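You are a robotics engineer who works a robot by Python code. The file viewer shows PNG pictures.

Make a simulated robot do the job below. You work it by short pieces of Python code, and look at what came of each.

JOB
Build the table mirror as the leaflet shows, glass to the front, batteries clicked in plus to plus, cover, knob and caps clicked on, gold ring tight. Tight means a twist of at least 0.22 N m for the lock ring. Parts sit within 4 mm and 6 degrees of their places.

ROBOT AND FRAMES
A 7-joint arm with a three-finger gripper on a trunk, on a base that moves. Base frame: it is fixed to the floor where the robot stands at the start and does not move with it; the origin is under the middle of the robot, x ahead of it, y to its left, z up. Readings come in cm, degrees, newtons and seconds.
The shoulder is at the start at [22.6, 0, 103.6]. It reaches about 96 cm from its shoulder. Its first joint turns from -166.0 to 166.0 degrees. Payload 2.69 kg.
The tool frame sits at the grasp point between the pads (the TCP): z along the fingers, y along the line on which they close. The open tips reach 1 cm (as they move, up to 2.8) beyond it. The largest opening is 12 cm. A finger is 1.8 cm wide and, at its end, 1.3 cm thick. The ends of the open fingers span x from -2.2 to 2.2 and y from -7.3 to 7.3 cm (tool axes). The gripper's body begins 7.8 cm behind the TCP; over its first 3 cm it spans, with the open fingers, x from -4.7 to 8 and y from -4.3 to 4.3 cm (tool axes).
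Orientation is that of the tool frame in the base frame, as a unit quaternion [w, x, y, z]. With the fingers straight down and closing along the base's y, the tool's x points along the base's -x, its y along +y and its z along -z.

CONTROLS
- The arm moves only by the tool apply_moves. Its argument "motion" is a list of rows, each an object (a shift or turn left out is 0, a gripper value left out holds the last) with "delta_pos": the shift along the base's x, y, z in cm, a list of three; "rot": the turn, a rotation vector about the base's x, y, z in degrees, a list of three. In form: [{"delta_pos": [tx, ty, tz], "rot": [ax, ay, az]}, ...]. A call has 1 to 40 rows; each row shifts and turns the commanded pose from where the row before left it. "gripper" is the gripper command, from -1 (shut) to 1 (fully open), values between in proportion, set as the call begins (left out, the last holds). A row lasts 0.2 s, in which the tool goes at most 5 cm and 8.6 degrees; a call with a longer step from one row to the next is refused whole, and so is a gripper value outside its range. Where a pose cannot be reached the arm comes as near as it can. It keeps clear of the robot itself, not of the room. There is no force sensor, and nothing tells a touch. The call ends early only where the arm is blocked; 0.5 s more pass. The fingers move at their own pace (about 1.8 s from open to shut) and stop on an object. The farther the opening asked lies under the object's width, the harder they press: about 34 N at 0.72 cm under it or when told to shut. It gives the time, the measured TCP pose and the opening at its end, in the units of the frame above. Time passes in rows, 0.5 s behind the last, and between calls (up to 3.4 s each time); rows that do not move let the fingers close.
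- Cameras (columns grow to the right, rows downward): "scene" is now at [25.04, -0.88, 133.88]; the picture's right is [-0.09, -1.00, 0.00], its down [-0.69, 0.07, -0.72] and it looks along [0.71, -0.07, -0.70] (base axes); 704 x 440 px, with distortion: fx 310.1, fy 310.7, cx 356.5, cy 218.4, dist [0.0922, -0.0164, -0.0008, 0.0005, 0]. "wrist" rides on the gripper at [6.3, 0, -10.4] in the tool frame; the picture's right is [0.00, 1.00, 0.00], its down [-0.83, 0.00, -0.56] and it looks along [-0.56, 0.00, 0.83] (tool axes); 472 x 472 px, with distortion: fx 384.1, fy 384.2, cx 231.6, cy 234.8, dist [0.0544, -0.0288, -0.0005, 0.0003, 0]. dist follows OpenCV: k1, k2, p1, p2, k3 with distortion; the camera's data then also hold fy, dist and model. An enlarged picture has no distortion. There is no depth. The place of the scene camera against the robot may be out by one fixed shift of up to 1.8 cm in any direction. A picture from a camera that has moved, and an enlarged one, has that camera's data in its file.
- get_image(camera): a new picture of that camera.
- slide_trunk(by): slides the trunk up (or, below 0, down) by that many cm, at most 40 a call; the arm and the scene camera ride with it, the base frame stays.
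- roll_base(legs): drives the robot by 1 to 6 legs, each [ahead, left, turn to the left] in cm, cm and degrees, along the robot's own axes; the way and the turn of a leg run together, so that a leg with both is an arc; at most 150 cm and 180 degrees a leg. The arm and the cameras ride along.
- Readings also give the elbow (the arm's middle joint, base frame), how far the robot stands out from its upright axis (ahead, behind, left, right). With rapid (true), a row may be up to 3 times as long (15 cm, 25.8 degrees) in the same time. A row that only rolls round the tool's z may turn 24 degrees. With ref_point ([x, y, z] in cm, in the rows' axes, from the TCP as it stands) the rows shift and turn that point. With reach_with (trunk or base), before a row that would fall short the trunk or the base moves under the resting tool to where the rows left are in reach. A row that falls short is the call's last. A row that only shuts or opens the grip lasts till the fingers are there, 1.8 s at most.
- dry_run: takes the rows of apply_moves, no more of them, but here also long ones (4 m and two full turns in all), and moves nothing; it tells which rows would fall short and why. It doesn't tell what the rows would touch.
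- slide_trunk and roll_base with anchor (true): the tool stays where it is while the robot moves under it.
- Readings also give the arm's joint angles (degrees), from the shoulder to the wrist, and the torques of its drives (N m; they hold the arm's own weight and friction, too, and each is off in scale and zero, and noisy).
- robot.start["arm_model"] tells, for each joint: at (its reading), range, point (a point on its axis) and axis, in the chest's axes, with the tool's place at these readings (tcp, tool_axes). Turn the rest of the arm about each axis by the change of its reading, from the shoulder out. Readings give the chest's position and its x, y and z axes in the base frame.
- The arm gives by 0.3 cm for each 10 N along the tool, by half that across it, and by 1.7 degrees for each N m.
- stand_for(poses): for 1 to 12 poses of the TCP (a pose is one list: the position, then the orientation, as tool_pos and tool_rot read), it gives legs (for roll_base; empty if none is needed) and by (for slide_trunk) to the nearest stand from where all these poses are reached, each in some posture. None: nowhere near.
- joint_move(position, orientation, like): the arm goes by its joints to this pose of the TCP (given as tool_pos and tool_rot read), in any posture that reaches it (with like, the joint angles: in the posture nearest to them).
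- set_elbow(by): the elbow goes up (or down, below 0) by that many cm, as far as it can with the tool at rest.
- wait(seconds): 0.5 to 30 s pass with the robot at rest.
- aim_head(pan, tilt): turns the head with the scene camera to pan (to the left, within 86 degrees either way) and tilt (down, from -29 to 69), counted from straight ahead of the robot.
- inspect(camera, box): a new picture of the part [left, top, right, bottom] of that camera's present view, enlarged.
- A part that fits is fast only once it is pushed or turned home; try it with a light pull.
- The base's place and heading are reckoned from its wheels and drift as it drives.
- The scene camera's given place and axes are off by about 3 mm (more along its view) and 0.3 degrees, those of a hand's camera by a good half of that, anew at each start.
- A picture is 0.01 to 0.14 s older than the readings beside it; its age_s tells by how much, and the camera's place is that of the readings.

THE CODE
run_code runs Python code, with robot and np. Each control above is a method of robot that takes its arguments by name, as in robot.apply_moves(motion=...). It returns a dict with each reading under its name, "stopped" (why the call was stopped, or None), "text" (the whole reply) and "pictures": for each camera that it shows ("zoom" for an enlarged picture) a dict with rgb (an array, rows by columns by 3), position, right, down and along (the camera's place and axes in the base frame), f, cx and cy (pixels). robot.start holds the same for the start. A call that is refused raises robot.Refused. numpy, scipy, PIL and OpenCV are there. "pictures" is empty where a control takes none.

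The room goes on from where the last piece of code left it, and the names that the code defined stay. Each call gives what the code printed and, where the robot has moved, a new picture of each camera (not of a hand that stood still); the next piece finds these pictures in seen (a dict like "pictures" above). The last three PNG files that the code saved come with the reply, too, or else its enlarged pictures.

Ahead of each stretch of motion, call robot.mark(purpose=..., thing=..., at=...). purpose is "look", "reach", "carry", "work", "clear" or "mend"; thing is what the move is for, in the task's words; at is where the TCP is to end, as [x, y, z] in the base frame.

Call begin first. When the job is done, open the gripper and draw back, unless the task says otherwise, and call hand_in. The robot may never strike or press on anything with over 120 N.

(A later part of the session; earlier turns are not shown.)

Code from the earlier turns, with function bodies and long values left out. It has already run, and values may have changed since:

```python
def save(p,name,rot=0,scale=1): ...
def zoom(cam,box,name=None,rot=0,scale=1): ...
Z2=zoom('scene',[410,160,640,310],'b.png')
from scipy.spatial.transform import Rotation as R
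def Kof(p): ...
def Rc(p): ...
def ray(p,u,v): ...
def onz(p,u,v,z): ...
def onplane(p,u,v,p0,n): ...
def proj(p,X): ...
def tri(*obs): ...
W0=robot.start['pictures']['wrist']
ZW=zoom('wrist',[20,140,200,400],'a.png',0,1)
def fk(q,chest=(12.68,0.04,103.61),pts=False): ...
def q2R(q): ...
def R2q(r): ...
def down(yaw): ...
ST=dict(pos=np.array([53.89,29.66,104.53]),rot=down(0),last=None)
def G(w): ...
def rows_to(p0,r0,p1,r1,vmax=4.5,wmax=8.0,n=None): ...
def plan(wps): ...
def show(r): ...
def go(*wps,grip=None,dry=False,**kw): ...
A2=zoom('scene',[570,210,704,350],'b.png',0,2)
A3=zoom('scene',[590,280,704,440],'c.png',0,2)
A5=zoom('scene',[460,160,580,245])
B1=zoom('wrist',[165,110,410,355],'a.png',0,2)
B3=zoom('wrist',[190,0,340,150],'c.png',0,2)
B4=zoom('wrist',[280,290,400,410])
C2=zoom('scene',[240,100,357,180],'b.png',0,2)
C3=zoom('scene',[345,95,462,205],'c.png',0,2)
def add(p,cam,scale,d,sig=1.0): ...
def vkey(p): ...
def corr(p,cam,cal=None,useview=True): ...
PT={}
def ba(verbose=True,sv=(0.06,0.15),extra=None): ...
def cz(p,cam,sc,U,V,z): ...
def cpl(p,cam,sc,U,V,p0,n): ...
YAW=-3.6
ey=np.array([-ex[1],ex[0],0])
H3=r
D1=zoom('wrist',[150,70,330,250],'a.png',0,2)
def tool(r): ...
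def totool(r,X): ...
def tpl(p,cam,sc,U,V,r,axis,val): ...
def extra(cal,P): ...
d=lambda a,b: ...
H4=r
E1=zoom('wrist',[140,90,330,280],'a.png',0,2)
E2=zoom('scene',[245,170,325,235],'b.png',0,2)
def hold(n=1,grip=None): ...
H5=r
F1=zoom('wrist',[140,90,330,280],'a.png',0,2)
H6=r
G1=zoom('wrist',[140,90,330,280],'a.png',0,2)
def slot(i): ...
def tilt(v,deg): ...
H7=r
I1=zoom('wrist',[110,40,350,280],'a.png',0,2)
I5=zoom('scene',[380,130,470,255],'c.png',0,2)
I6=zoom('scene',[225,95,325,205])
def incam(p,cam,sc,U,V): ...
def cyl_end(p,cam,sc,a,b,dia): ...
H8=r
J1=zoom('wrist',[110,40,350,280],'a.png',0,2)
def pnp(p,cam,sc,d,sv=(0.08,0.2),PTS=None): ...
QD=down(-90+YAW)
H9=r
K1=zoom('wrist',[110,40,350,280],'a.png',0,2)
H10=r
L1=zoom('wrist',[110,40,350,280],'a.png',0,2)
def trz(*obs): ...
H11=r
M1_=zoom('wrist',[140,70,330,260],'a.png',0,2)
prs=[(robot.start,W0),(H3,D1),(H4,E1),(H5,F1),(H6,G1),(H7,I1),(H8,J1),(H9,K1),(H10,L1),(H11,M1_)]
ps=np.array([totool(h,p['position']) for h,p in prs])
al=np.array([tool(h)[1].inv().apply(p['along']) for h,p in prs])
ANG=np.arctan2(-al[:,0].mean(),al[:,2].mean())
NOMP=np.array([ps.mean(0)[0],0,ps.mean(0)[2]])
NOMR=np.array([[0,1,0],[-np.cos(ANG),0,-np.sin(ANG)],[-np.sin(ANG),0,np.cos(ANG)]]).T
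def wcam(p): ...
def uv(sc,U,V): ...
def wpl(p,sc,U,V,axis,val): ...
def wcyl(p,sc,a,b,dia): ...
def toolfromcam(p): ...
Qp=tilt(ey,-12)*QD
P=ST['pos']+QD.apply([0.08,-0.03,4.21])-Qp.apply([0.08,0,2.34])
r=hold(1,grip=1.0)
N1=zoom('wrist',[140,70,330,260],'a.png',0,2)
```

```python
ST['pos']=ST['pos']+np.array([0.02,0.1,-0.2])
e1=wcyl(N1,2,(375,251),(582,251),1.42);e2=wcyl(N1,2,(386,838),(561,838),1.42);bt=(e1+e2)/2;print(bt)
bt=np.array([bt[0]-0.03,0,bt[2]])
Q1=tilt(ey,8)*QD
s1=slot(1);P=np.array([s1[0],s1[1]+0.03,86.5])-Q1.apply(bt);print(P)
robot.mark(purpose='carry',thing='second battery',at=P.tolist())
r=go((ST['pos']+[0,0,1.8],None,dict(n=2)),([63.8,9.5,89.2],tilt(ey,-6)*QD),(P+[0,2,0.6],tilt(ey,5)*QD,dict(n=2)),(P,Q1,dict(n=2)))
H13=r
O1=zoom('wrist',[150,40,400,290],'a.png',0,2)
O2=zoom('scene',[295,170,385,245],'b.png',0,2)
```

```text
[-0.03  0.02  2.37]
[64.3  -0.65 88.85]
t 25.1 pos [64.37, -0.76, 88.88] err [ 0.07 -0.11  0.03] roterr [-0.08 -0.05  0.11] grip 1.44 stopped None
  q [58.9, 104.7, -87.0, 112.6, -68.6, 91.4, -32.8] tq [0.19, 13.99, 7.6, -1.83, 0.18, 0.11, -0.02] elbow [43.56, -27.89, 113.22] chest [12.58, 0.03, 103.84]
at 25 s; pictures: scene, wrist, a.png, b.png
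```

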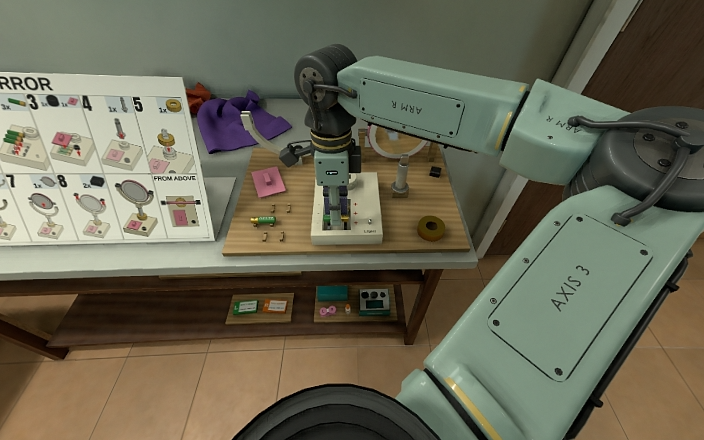

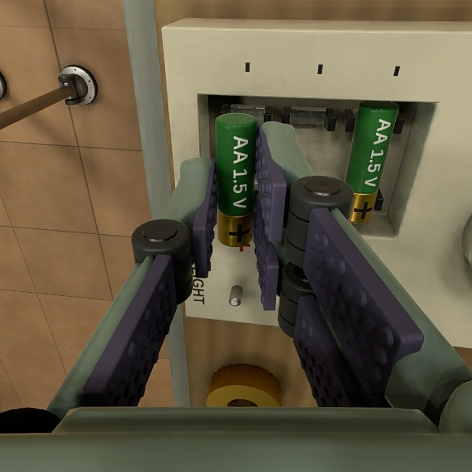

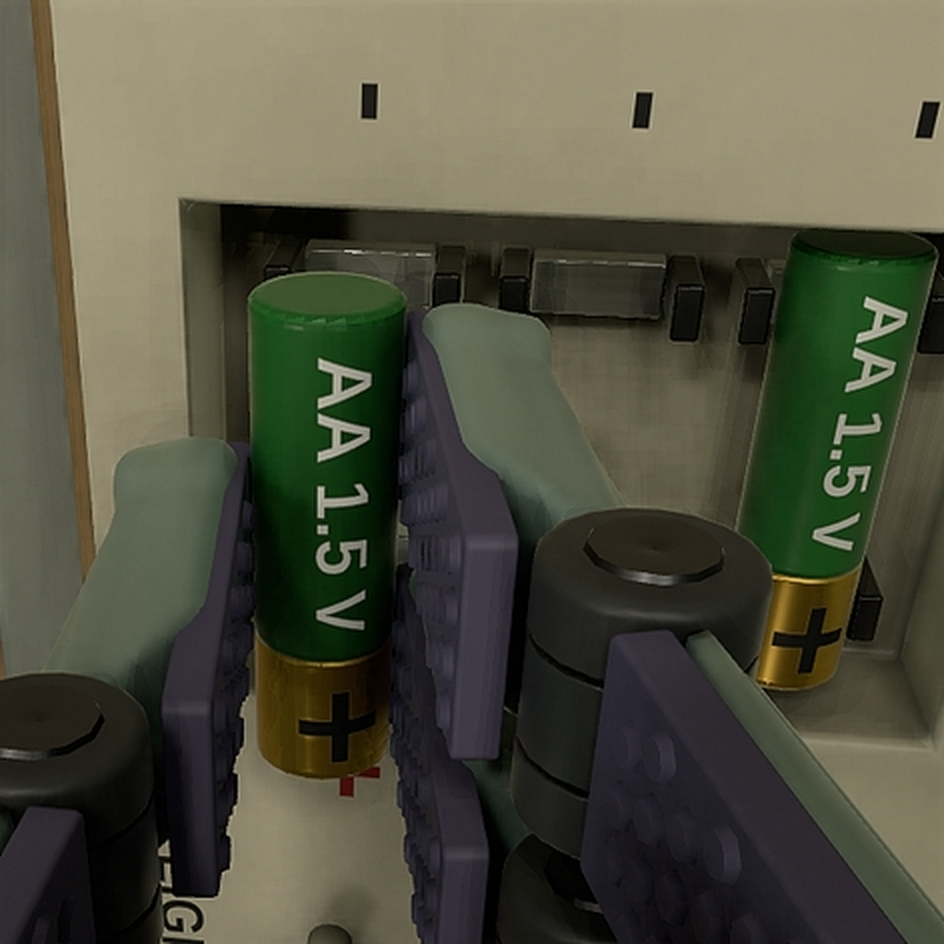

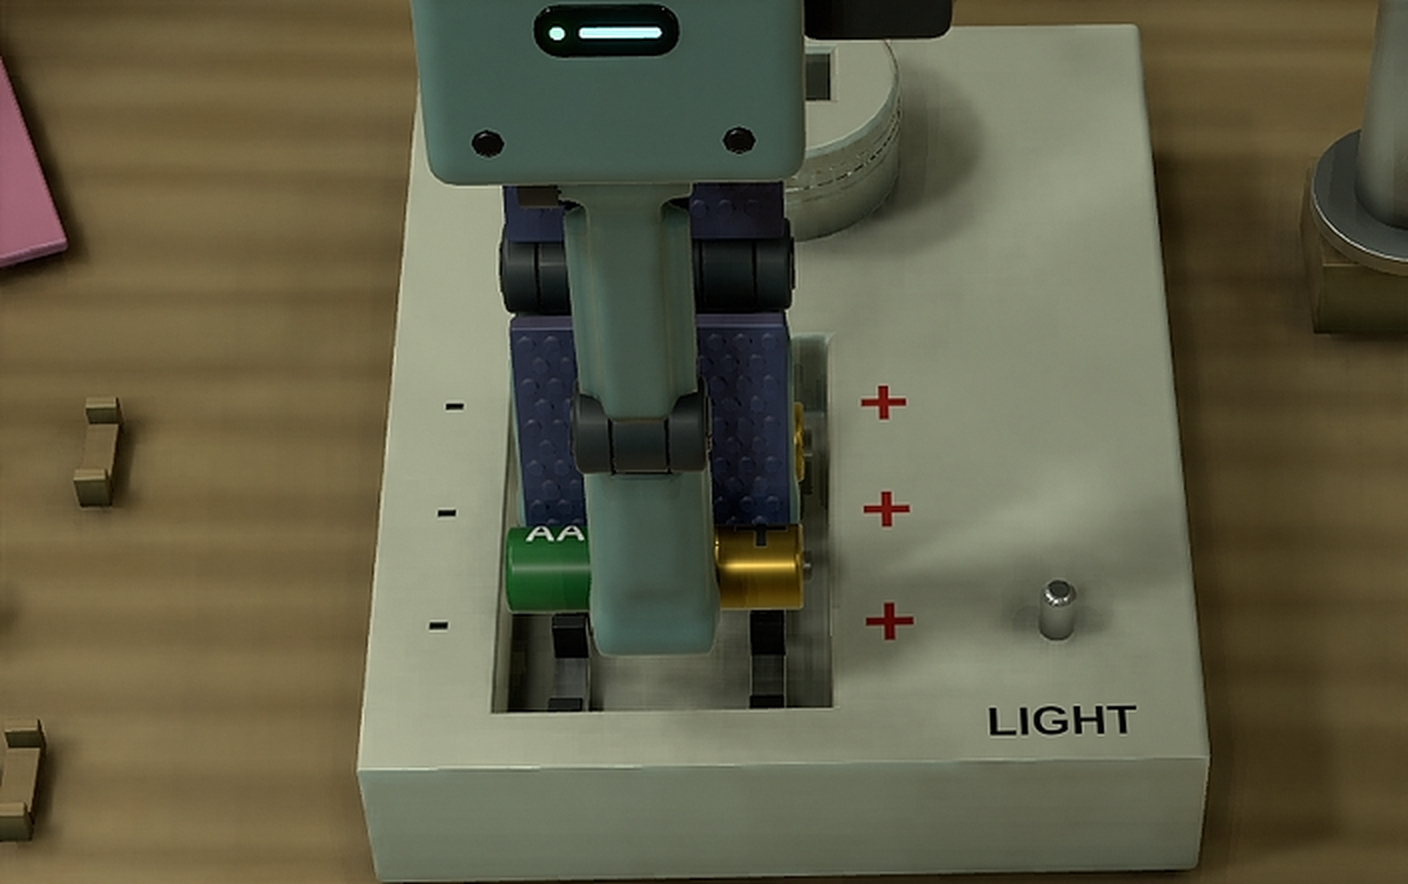

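```python
pnp(O1,'w',2,dict(M1=(369.5,101),M2=(642.5,110),M3=(927,120),P1=(348,774),bayFL=(177,197),jm4=(686,313),jm5=(755,316),bayBR=(937,755),jp6=(863,620)))
T,Q=toolfromcam(O1);print(T,ST['pos'],(Q*ST['rot'].inv()).as_rotvec(degrees=True))
e1=wcyl(O1,2,(248,300),(406,300),1.42);e2=wcyl(O1,2,(258,745),(390,745),1.42);B=T+Q.apply((e1+e2)/2);print(B,slot(1))
print(cpl(O2,'s',2,505,568,(B[0],0,0),(1,0,0)),cpl(O2,'s',2,803,566,(B[0],0,0),(1,0,0)))
dl=np.array([slot(1)[0]-B[0],slot(1)[1]+0.03-B[1],85.2-B[2]]);print(dl)
assert np.linalg.norm(dl[:2])<0.4
P=ST['pos']+dl
robot.mark(purpose='carry',thing='second battery',at=P.tolist())
r=go((P,None,dict(n=3)))
O3=zoom('wrist',[150,40,400,290],'a.png',0,2)
O4=zoom('scene',[295,170,385,245],'b.png',0,2)
```

```text
pnp [-0.05 -0.11 -0.   -0.03 -0.04 -0.03] rms 0.6467920078857371
[64.26 -0.67 88.94] [64.3  -0.65 88.85] [-0.08 -0.17  0.4 ]
[63.93 -0.71 86.5 ] [63.97 -0.72 84.09]
[63.93  1.81 86.9 ] [63.93 -3.08 86.47]
[ 0.03  0.02 -1.3 ]
t 25.9 pos [64.25, -0.66, 87.54] err [-0.08 -0.03 -0.  ] roterr [-0.09 -0.05  0.03] grip 1.44 stopped None
  q [58.7, 103.8, -88.3, 113.1, -70.0, 90.5, -32.4] tq [-0.34, 13.34, 8.11, -1.02, 0.04, -0.03, 0.06] elbow [43.98, -28.05, 112.77] chest [12.59, 0.02, 103.83]
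at 26 s; pictures: scene, wrist, a.png, b.png
```

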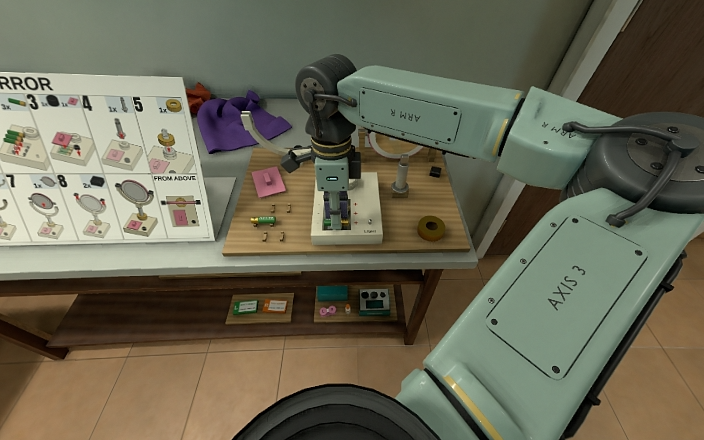

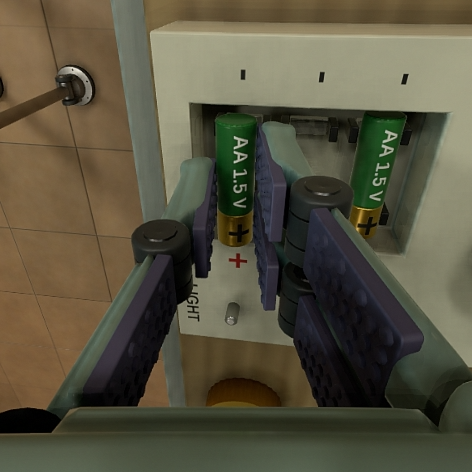

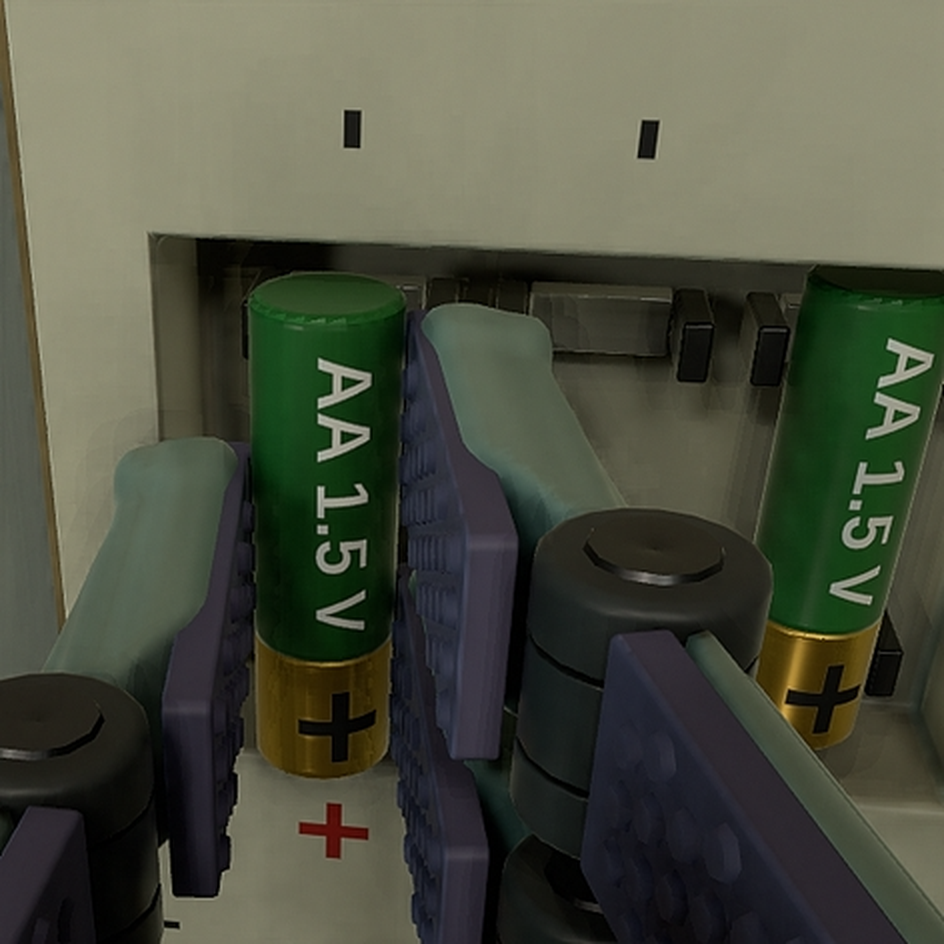

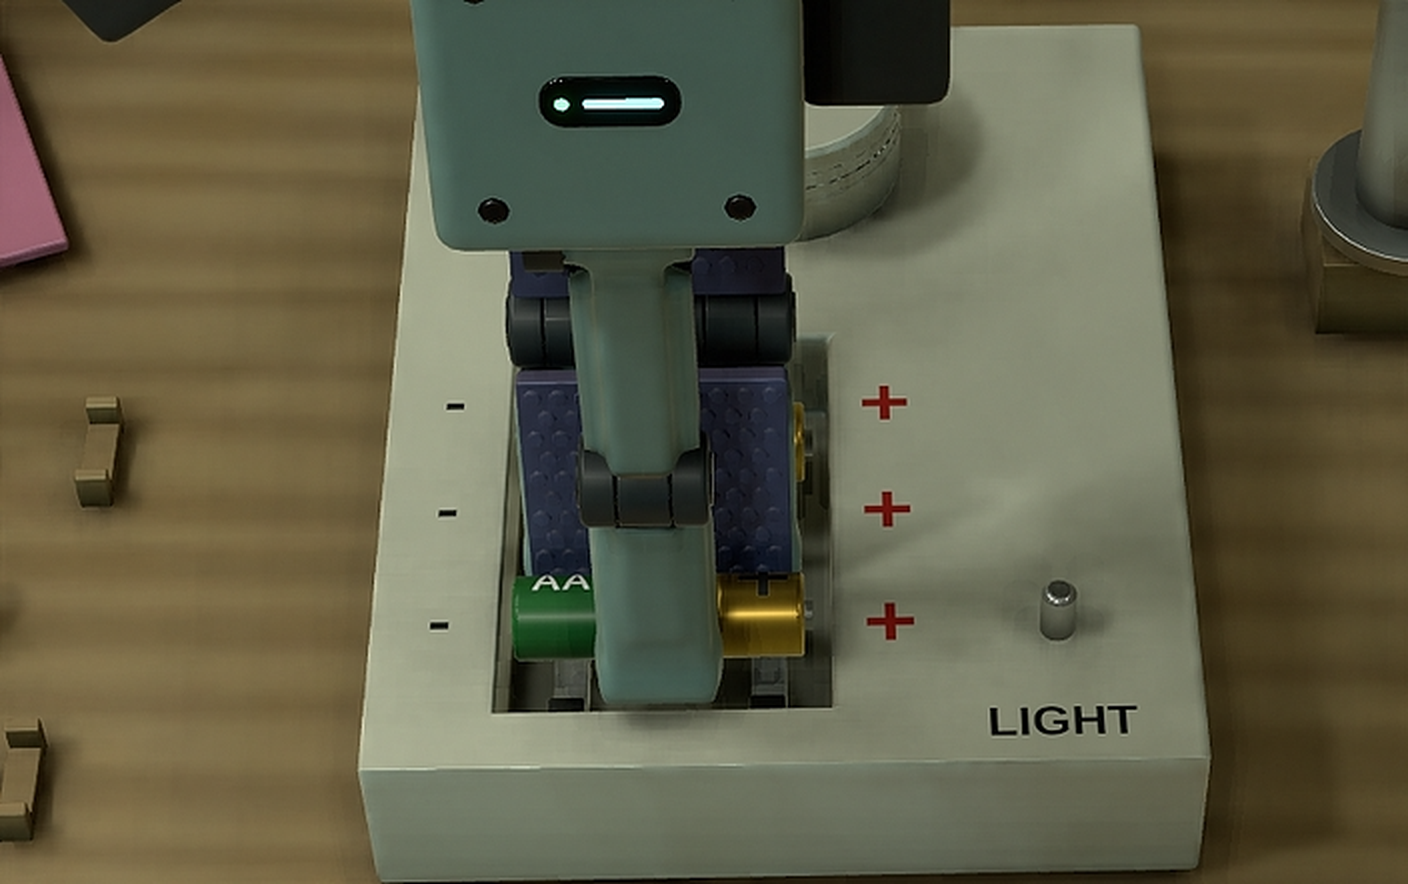

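```python
robot.mark(purpose='clear',thing='second battery',at=ST['pos'].tolist())
r=hold(1,grip=2.0)
robot.mark(purpose='reach',thing='second battery, to press it home',at=[64.02,-0.7,88.6])
r=go(([64.02,-0.7,88.6],QD,dict(n=2)))
K3=zoom('wrist',[150,40,400,290],'a.png',0,2)
```

```text
t 26.9 pos [64.24, -0.66, 87.56] err [-0.09 -0.03  0.02] roterr [-0.09 -0.05  0.03] grip 2.05 stopped None
  q [58.7, 103.8, -88.3, 113.1, -69.9, 90.4, -32.4] tq [0.05, 13.67, 7.85, -1.39, 0.22, 0.03, 0.05] elbow [43.98, -28.05, 112.77] chest [12.58, 0.02, 103.84]
t 27.7 pos [64.03, -0.75, 88.72] err [ 0.01 -0.05  0.12] roterr [-0.08  0.08  0.04] grip 2.05 stopped None
  q [62.5, 105.4, -85.5, 119.5, -74.4, 86.4, -29.4] tq [-0.18, 11.89, 7.37, -2.12, 0.09, -0.13, 0.0] elbow [42.11, -29.01, 113.77] chest [12.58, 0.03, 103.84]
at 28 s; pictures: scene, wrist, a.png
```

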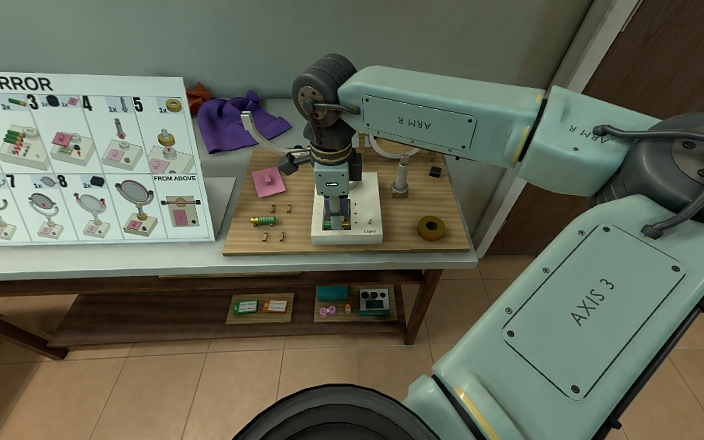

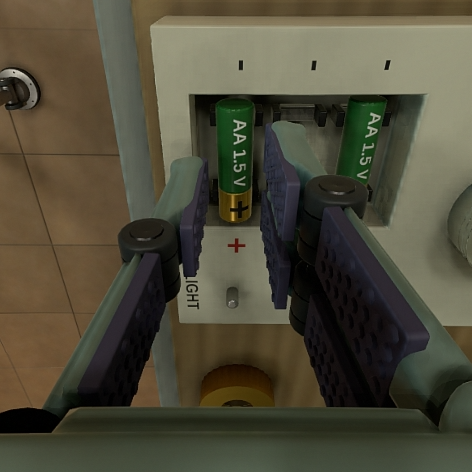

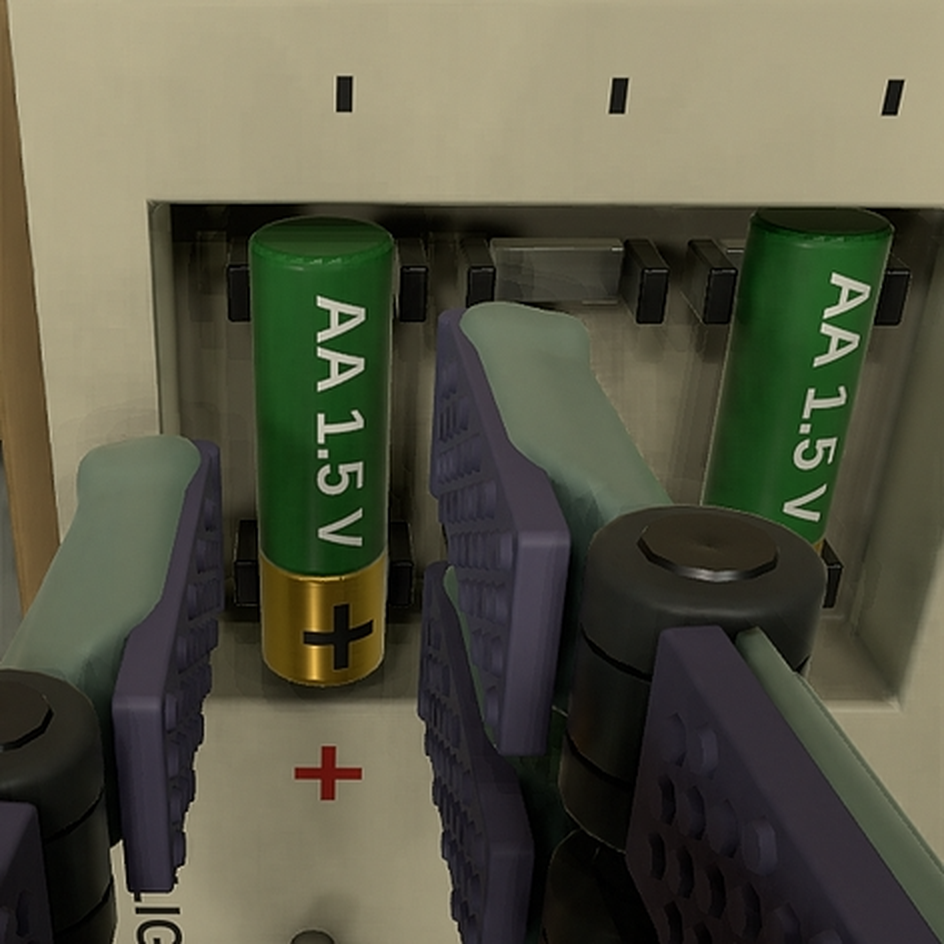

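```python
robot.mark(purpose='work',thing='second battery',at=[64.02,-0.7,87.3])
r=go(([64.02,-0.7,88.4],None,dict(n=2)),([64.02,-0.7,86.7],None,dict(n=6)),grip=0)
L3=zoom('wrist',[150,40,400,290],'a.png',0,2)
L4=zoom('scene',[295,170,385,245],'b.png',0,2)
print(r['text'])
```

```text
t 29.6 pos [64.15, -0.73, 87.23] err [ 0.13 -0.03  0.53] roterr [-0.08 -0.08  0.04] grip 0.0 stopped None
  q [62.2, 104.4, -87.3, 119.9, -76.2, 85.2, -28.9] tq [-0.41, 10.02, 3.36, -0.44, 0.0, -0.17, 0.13] elbow [42.04, -29.44, 113.14] chest [12.56, 0.01, 103.87]
clock: 29.6
tool_pos: [64.15, -0.73, 87.23]
tool_rot: [0.001, 0.729, 0.685, 0.0]
grip_width: 0.0
joint angles: [62.2, 104.4, -87.3, 119.9, -76.2, 85.2, -28.9]
joint torques: [-0.41, 10.02, 3.36, -0.44, 0.0, -0.17, 0.13]
elbow: [42.04, -29.44, 113.14]
joints allow a turn about the tool's z of: [200.0, -140.0]
trunk travel left (down, up): [-61.3, 0.0]
robot x, y, heading: [-0.19, -0.27, -0.0]
stands out: [69.1, 30.6, 30.6, 36.4]
chest position: [12.56, 0.01, 103.87]
chest axes: [[1.0, 0.0, 0.0008], [0.0, 1.0, 0.0], [-0.0008, 0.0, 1.0]]
head pan, tilt: [-5.0, 50.1]
at 30 s; pictures: scene, wrist, a.png, b.png
```

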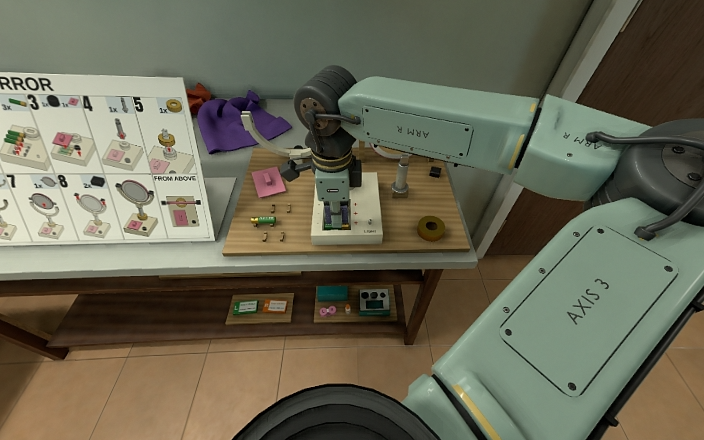

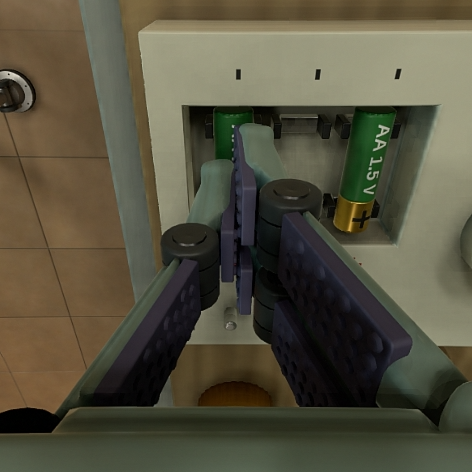

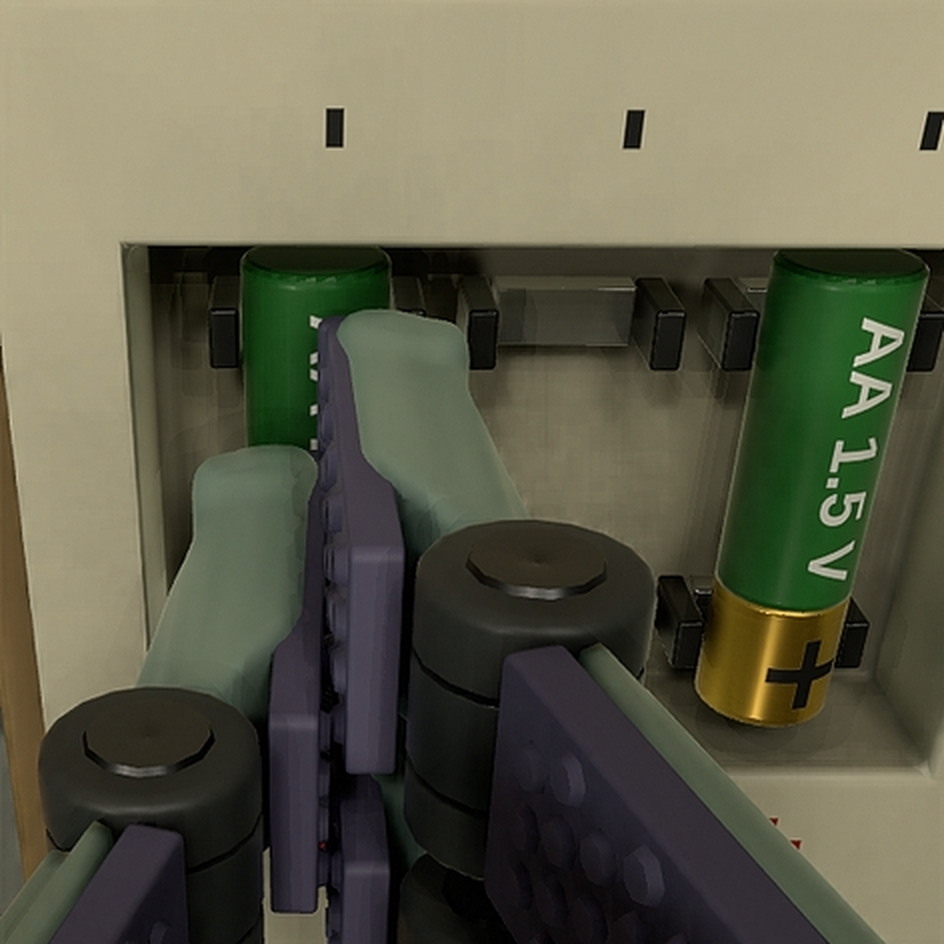

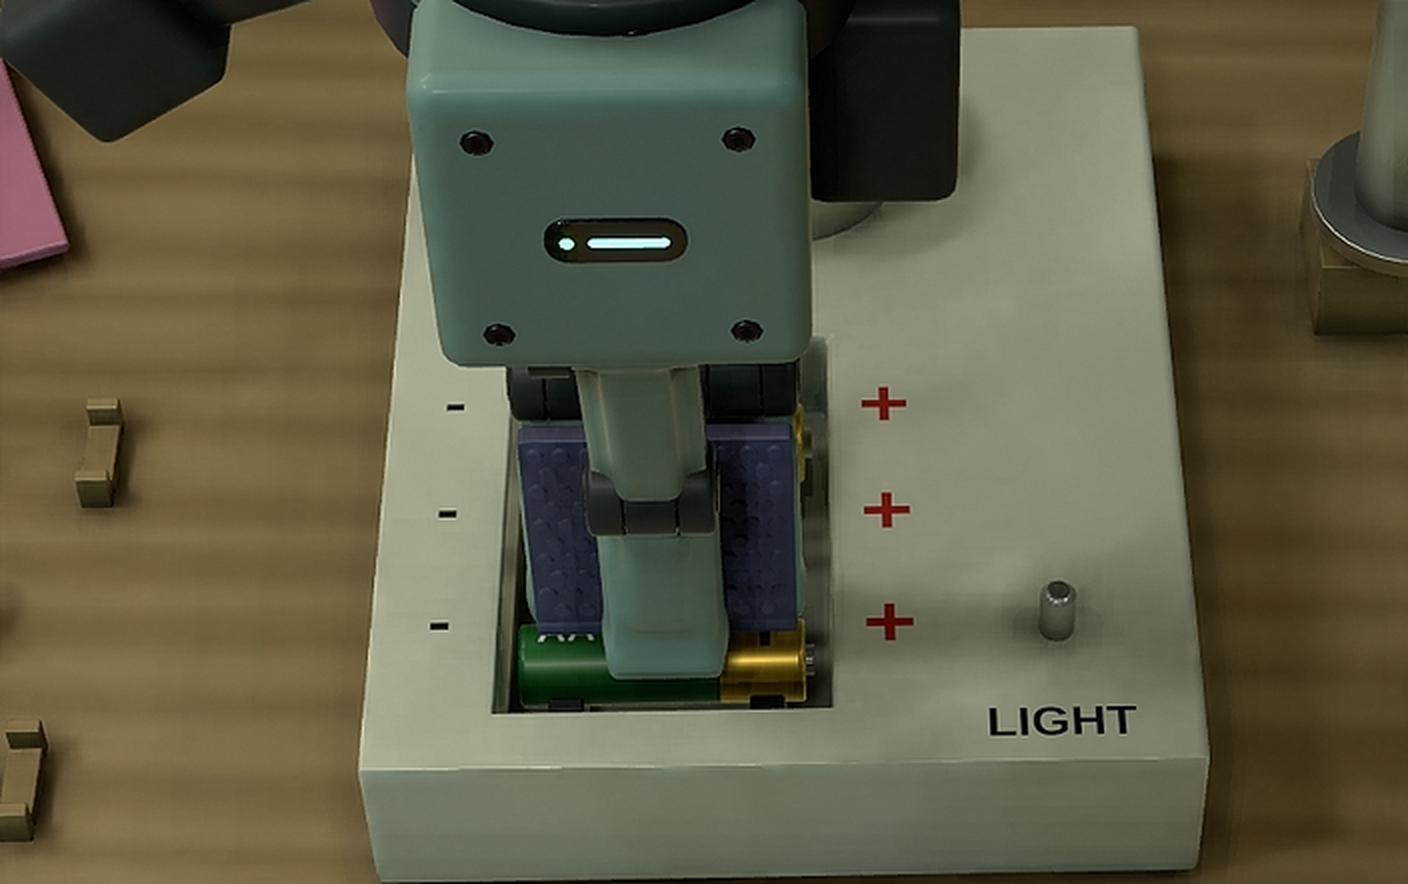

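```python
save(A5,'a.png',0,2);save(I6,'b.png',0,2);save(B4,'c.png',0,2)
```

```text
at 30 s; pictures: a.png, b.png, c.png
```

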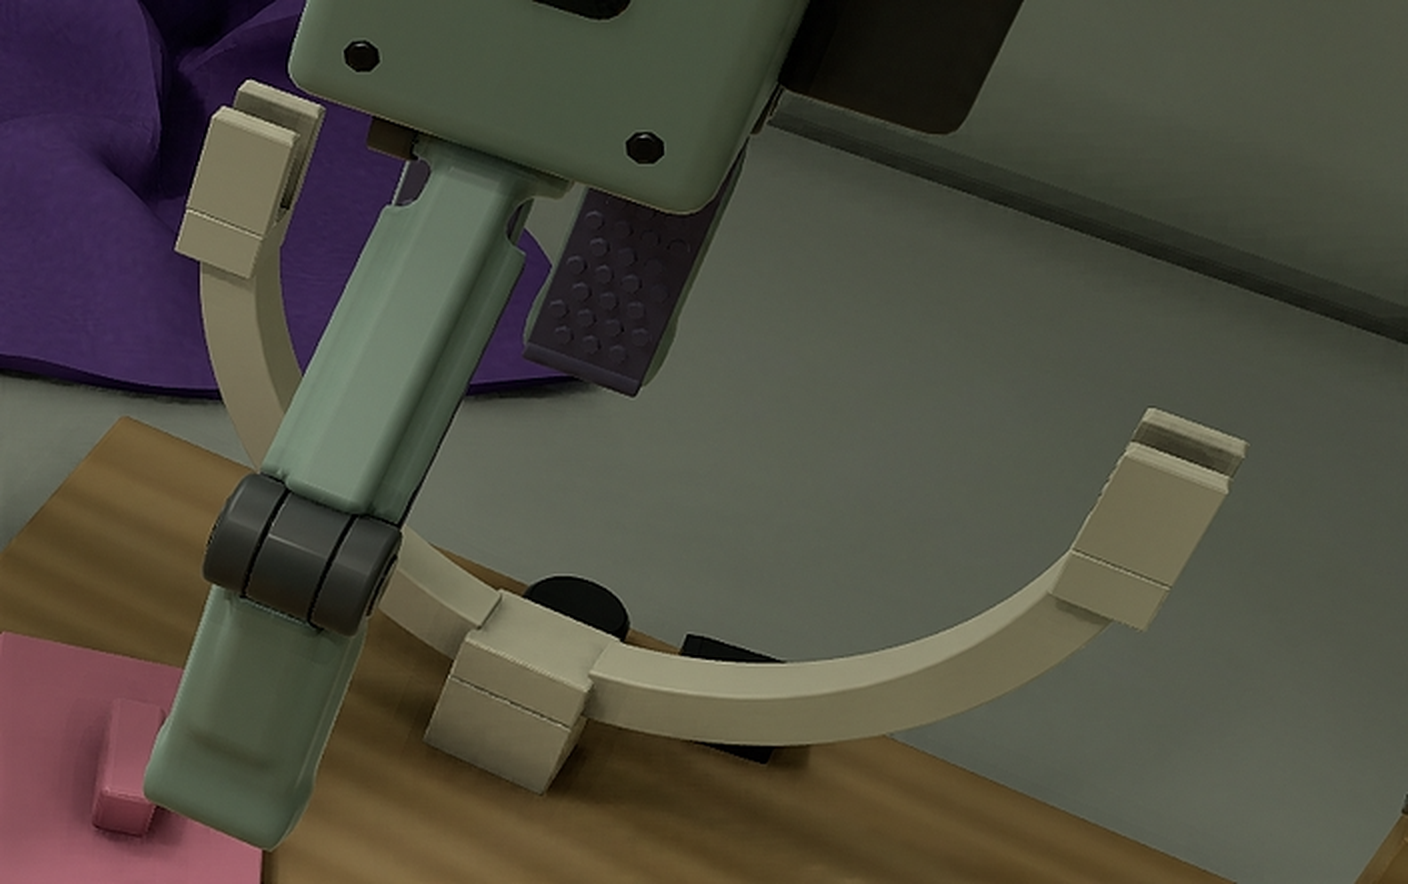

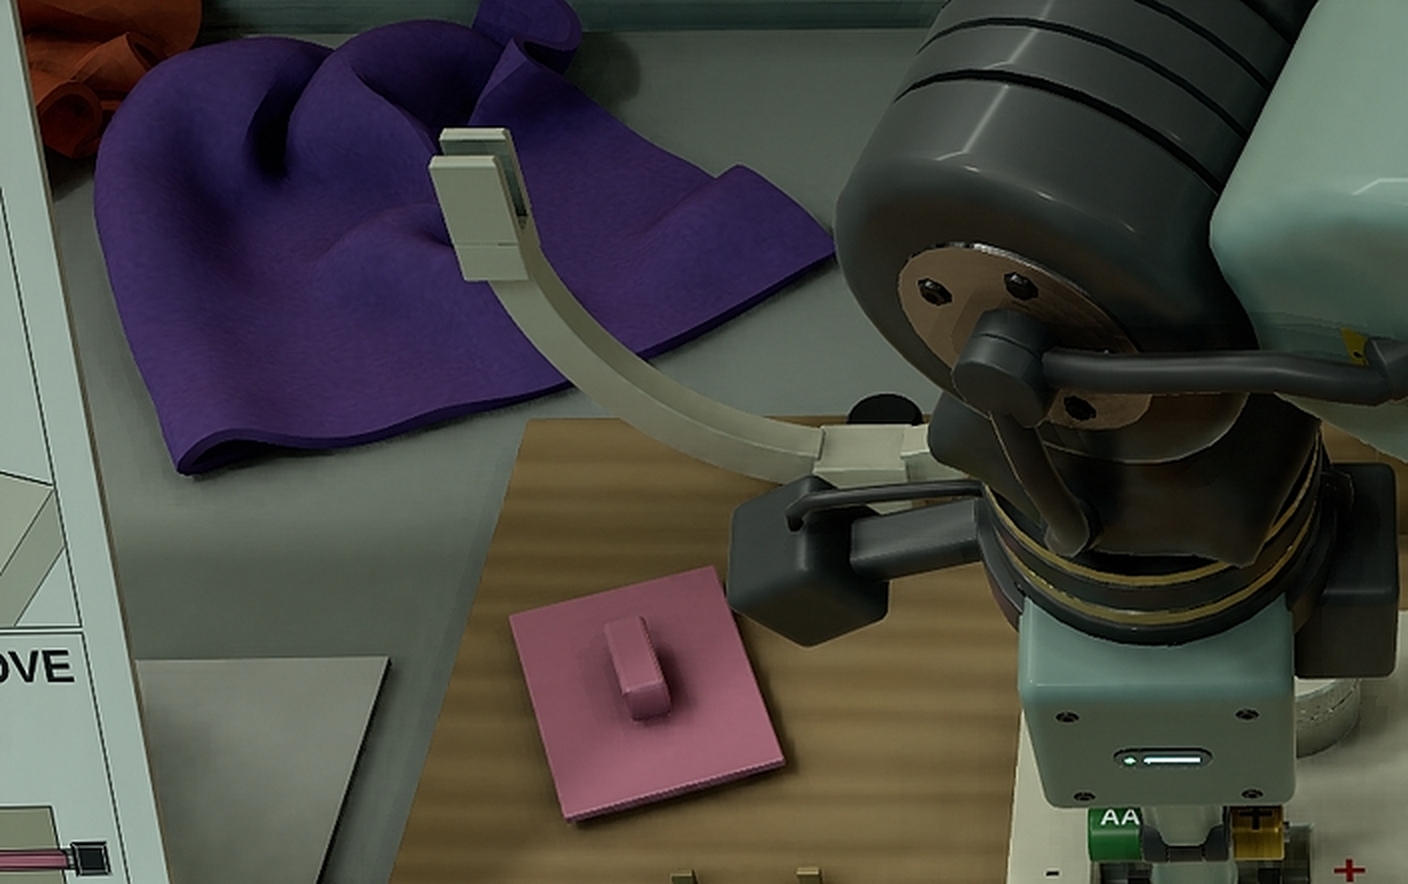

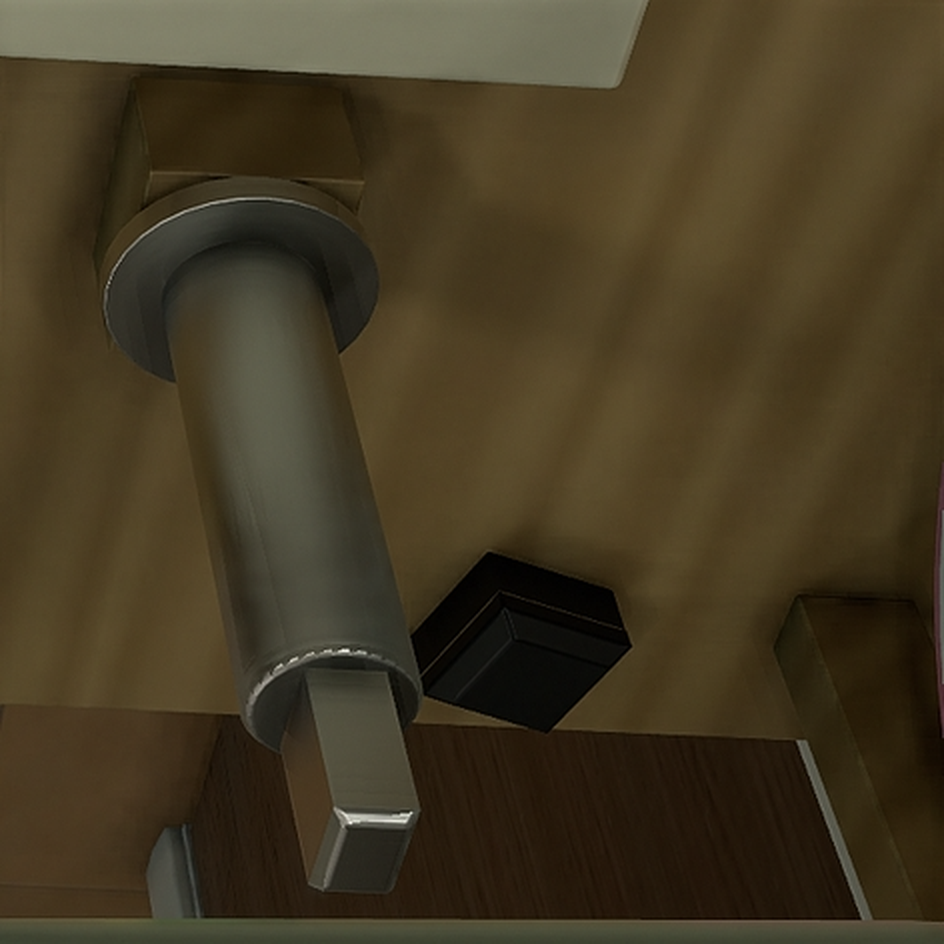

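```python
ZB=81.85
print('yoke foot FL',trz((A5,'s',2,425,738),(C2,'s',2,619,708),(ZW,'w',1,156,369)),cz(C2,'s',2,619,708,ZB))
print('yoke foot FR',trz((A5,'s',2,541,794),(C2,'s',2,742,706),(ZW,'w',1,113,366)),cz(C2,'s',2,742,706,ZB))
print('yoke hub top FL',trz((A5,'s',2,467,638),(C2,'s',2,598,590)))
print('yoke R fork front top',trz((A5,'s',2,1129,449),(C2,'s',2,1007,158)),trz((A5,'s',2,1228,484),(C2,'s',2,1097,157)))
print('yoke R fork back top',trz((A5,'s',2,1150,408),(C2,'s',2,1011,115)))
print('yoke L fork front top',trz((A5,'s',2,215,111),(I6,'s',2,430,159)),trz((A5,'s',2,297,137),(I6,'s',2,496,158)))
print('knob top',trz((A5,'s',2,576,611),(C2,'s',2,695,520)))
print('cap1 BL',trz((A5,'s',2,689,635),(C2,'s',2,801,494)),'FRb',cz(C2,'s',2,915,586,ZB))
print('post top',trz((B4,'w',2,364,855),(A2,'s',2,1022,522),(C3,'s',2,717,477)))
print('post flange',trz((B4,'w',2,241,293),(A2,'s',2,829,710),(C3,'s',2,682,730)))
print('cap2',cz(C3,'s',2,915,642,ZB),cz(C3,'s',2,995,658,ZB),cz(B4,'w',2,490,551,ZB),cz(B4,'w',2,612,589,ZB))
print('ring top',trz((I5,'s',2,755,673),(A3,'s',2,1054,679),(B1,'w',2,169,923)))
print('mirror L lug',trz((C3,'s',2,339,276),(A2,'s',2,655,148)),'mirror stand foot',cz(C3,'s',2,344,534,ZB),cz(C3,'s',2,389,534,ZB),cz(C3,'s',2,909,528,ZB),cz(C3,'s',2,953,526,ZB))
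print('cover handle',trz((I6,'s',2,634,652),(ZW,'w',1,203,319),(Z2,'s',1,186,213)))
print([PT[k] for k in('cvFL','cvFR','cvBR','cvBL')])
```

```text
yoke foot FL (array([86.58,  9.83, 81.58]), array([0.02, 0.12, 0.12])) [86.07  9.78 81.85]
yoke foot FR (array([85.98,  7.06, 81.88]), array([0.04, 0.06, 0.1 ])) [85.92  7.05 81.85]
yoke hub top FL (array([86.34,  9.76, 84.91]), array([0.01, 0.01]))
yoke R fork front top (array([86.32,  0.2 , 94.92]), array([0.02, 0.02])) (array([86.77, -1.57, 94.59]), array([0., 0.]))
yoke R fork back top (array([88.07,  0.09, 94.81]), array([0., 0.]))
yoke L fork front top (array([88.22, 18.63, 94.46]), array([0.05, 0.05])) (array([87.77, 16.74, 94.72]), array([0.01, 0.01]))
knob top (array([91.53,  8.17, 82.74]), array([0.01, 0.01]))
cap1 BL (array([92.59,  5.78, 82.49]), array([0.04, 0.04])) FRb [89.86  3.18 81.85]
post top (array([ 74.34, -15.33,  92.55]), array([0.  , 0.03, 0.03]))
post flange (array([ 74.37, -15.42,  83.86]), array([0.01, 0.04, 0.05]))
cap2 [ 79.47 -23.53  81.85] [ 78.6  -25.72  81.85] [ 79.59 -23.34  81.85] [ 81.68 -24.24  81.85]
ring top (array([ 63.08, -19.97,  83.31]), array([0.03, 0.06, 0.03]))
mirror L lug (array([86.16, -6.87, 90.86]), array([0.01, 0.01])) mirror stand foot [85.73 -7.06 81.85] [85.62 -8.44 81.85] [ 84.62 -24.55  81.85] [ 84.61 -25.94  81.85]
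cover handle (array([80.18, 14.77, 83.42]), array([0.12, 0.2 , 0.08]))
[array([75.07, 16.39, 82.25]), array([76.81, 10.57, 82.24]), array([85.47, 13.19, 82.27]), array([83.54, 19.02, 82.32])]
at 30 s; pictures: none, as the robot has not moved
```

```python
def arc(pts,yaws,tilts=None,wmax=8.3,vmax=4.5,axis=None):
    # smooth way through pts, with yaw (and lean about axis) running evenly along it
    pts=np.array([ST['pos']]+[np.array(p,float) for p in pts]);s=np.r_[0,np.cumsum(np.linalg.norm(np.diff(pts,axis=0),axis=1))]
    tilts=tilts or (0,0);axis=ey if axis is None else axis
    n=int(np.ceil(max(np.hypot(yaws[1]-yaws[0],tilts[1]-tilts[0])/wmax,s[-1]/vmax)))
    from scipy.interpolate import PchipInterpolator
    c=PchipInterpolator(s,pts)
    return [(c(s[-1]*k/n),tilt(axis,tilts[0]+(tilts[1]-tilts[0])*k/n)*down(yaws[0]+(yaws[1]-yaws[0])*k/n),dict(wmax=8.55,vmax=4.95)) for k in range(1,n+1)]
b2=np.array([68.01,14.50,82.58])
Qp=tilt(ey,12)*down(-270+YAW)
Pg=b2-Qp.apply([0.05,0,2.34]);Ph=Pg+[0,0,2.0];print(Pg)
save_=dict(ST)
ST['pos']=np.array([64.02,-0.7,88.8])
w=arc([[65,3,89.8],[67.8,12,89.3],Ph],(-90+YAW,-270+YAW),(0,12))
ST.update(save_)
wps=[([64.02,-0.7,88.8],None,dict(n=2))]+w
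go(*wps,dry=True)
```

```text
[68.5  14.52 84.87]
every row is in reach
at 30 s; pictures: scene, wrist
```

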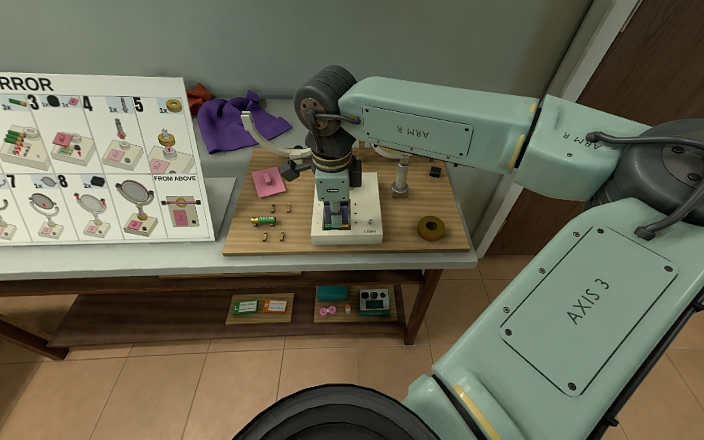

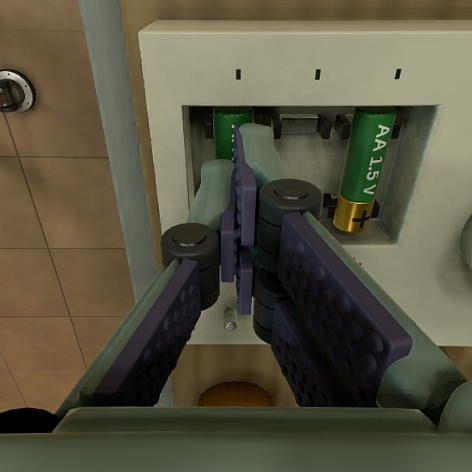

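```python
robot.mark(purpose='clear',thing='second battery',at=[64.02,-0.7,88.8])
r=go(([64.02,-0.7,88.8],None,dict(n=2)))
robot.mark(purpose='reach',thing='third battery',at=Ph.tolist())
r=go(*w,grip=2.2)
H14=r
P1_=zoom('wrist',[140,70,330,260],'a.png',0,2)
P2_=zoom('scene',[295,170,385,245],'b.png',0,2)
```

```text
t 30.5 pos [64.15, -0.61, 89.06] err [0.13 0.09 0.26] roterr [0.   0.   0.04] grip 0.0 stopped None
  q [62.4, 105.5, -85.3, 119.3, -74.2, 86.5, -29.4] tq [-0.2, 11.82, 7.18, -1.3, 0.03, -0.18, 0.1] elbow [41.7, -28.83, 113.74] chest [12.53, 0.03, 103.75]
t 35.4 pos [68.55, 14.59, 87.0] err [0.05 0.07 0.13] roterr [-0.14 -0.05 -0.05] grip 2.19 stopped None
  q [32.5, 109.1, -97.9, 96.6, -60.9, 85.8, 153.7] tq [-0.14, 15.85, 8.17, -2.8, 0.22, -0.05, -0.03] elbow [53.27, -15.19, 114.83] chest [12.57, -0.06, 103.59]
at 35 s; pictures: scene, wrist, a.png, b.png
```

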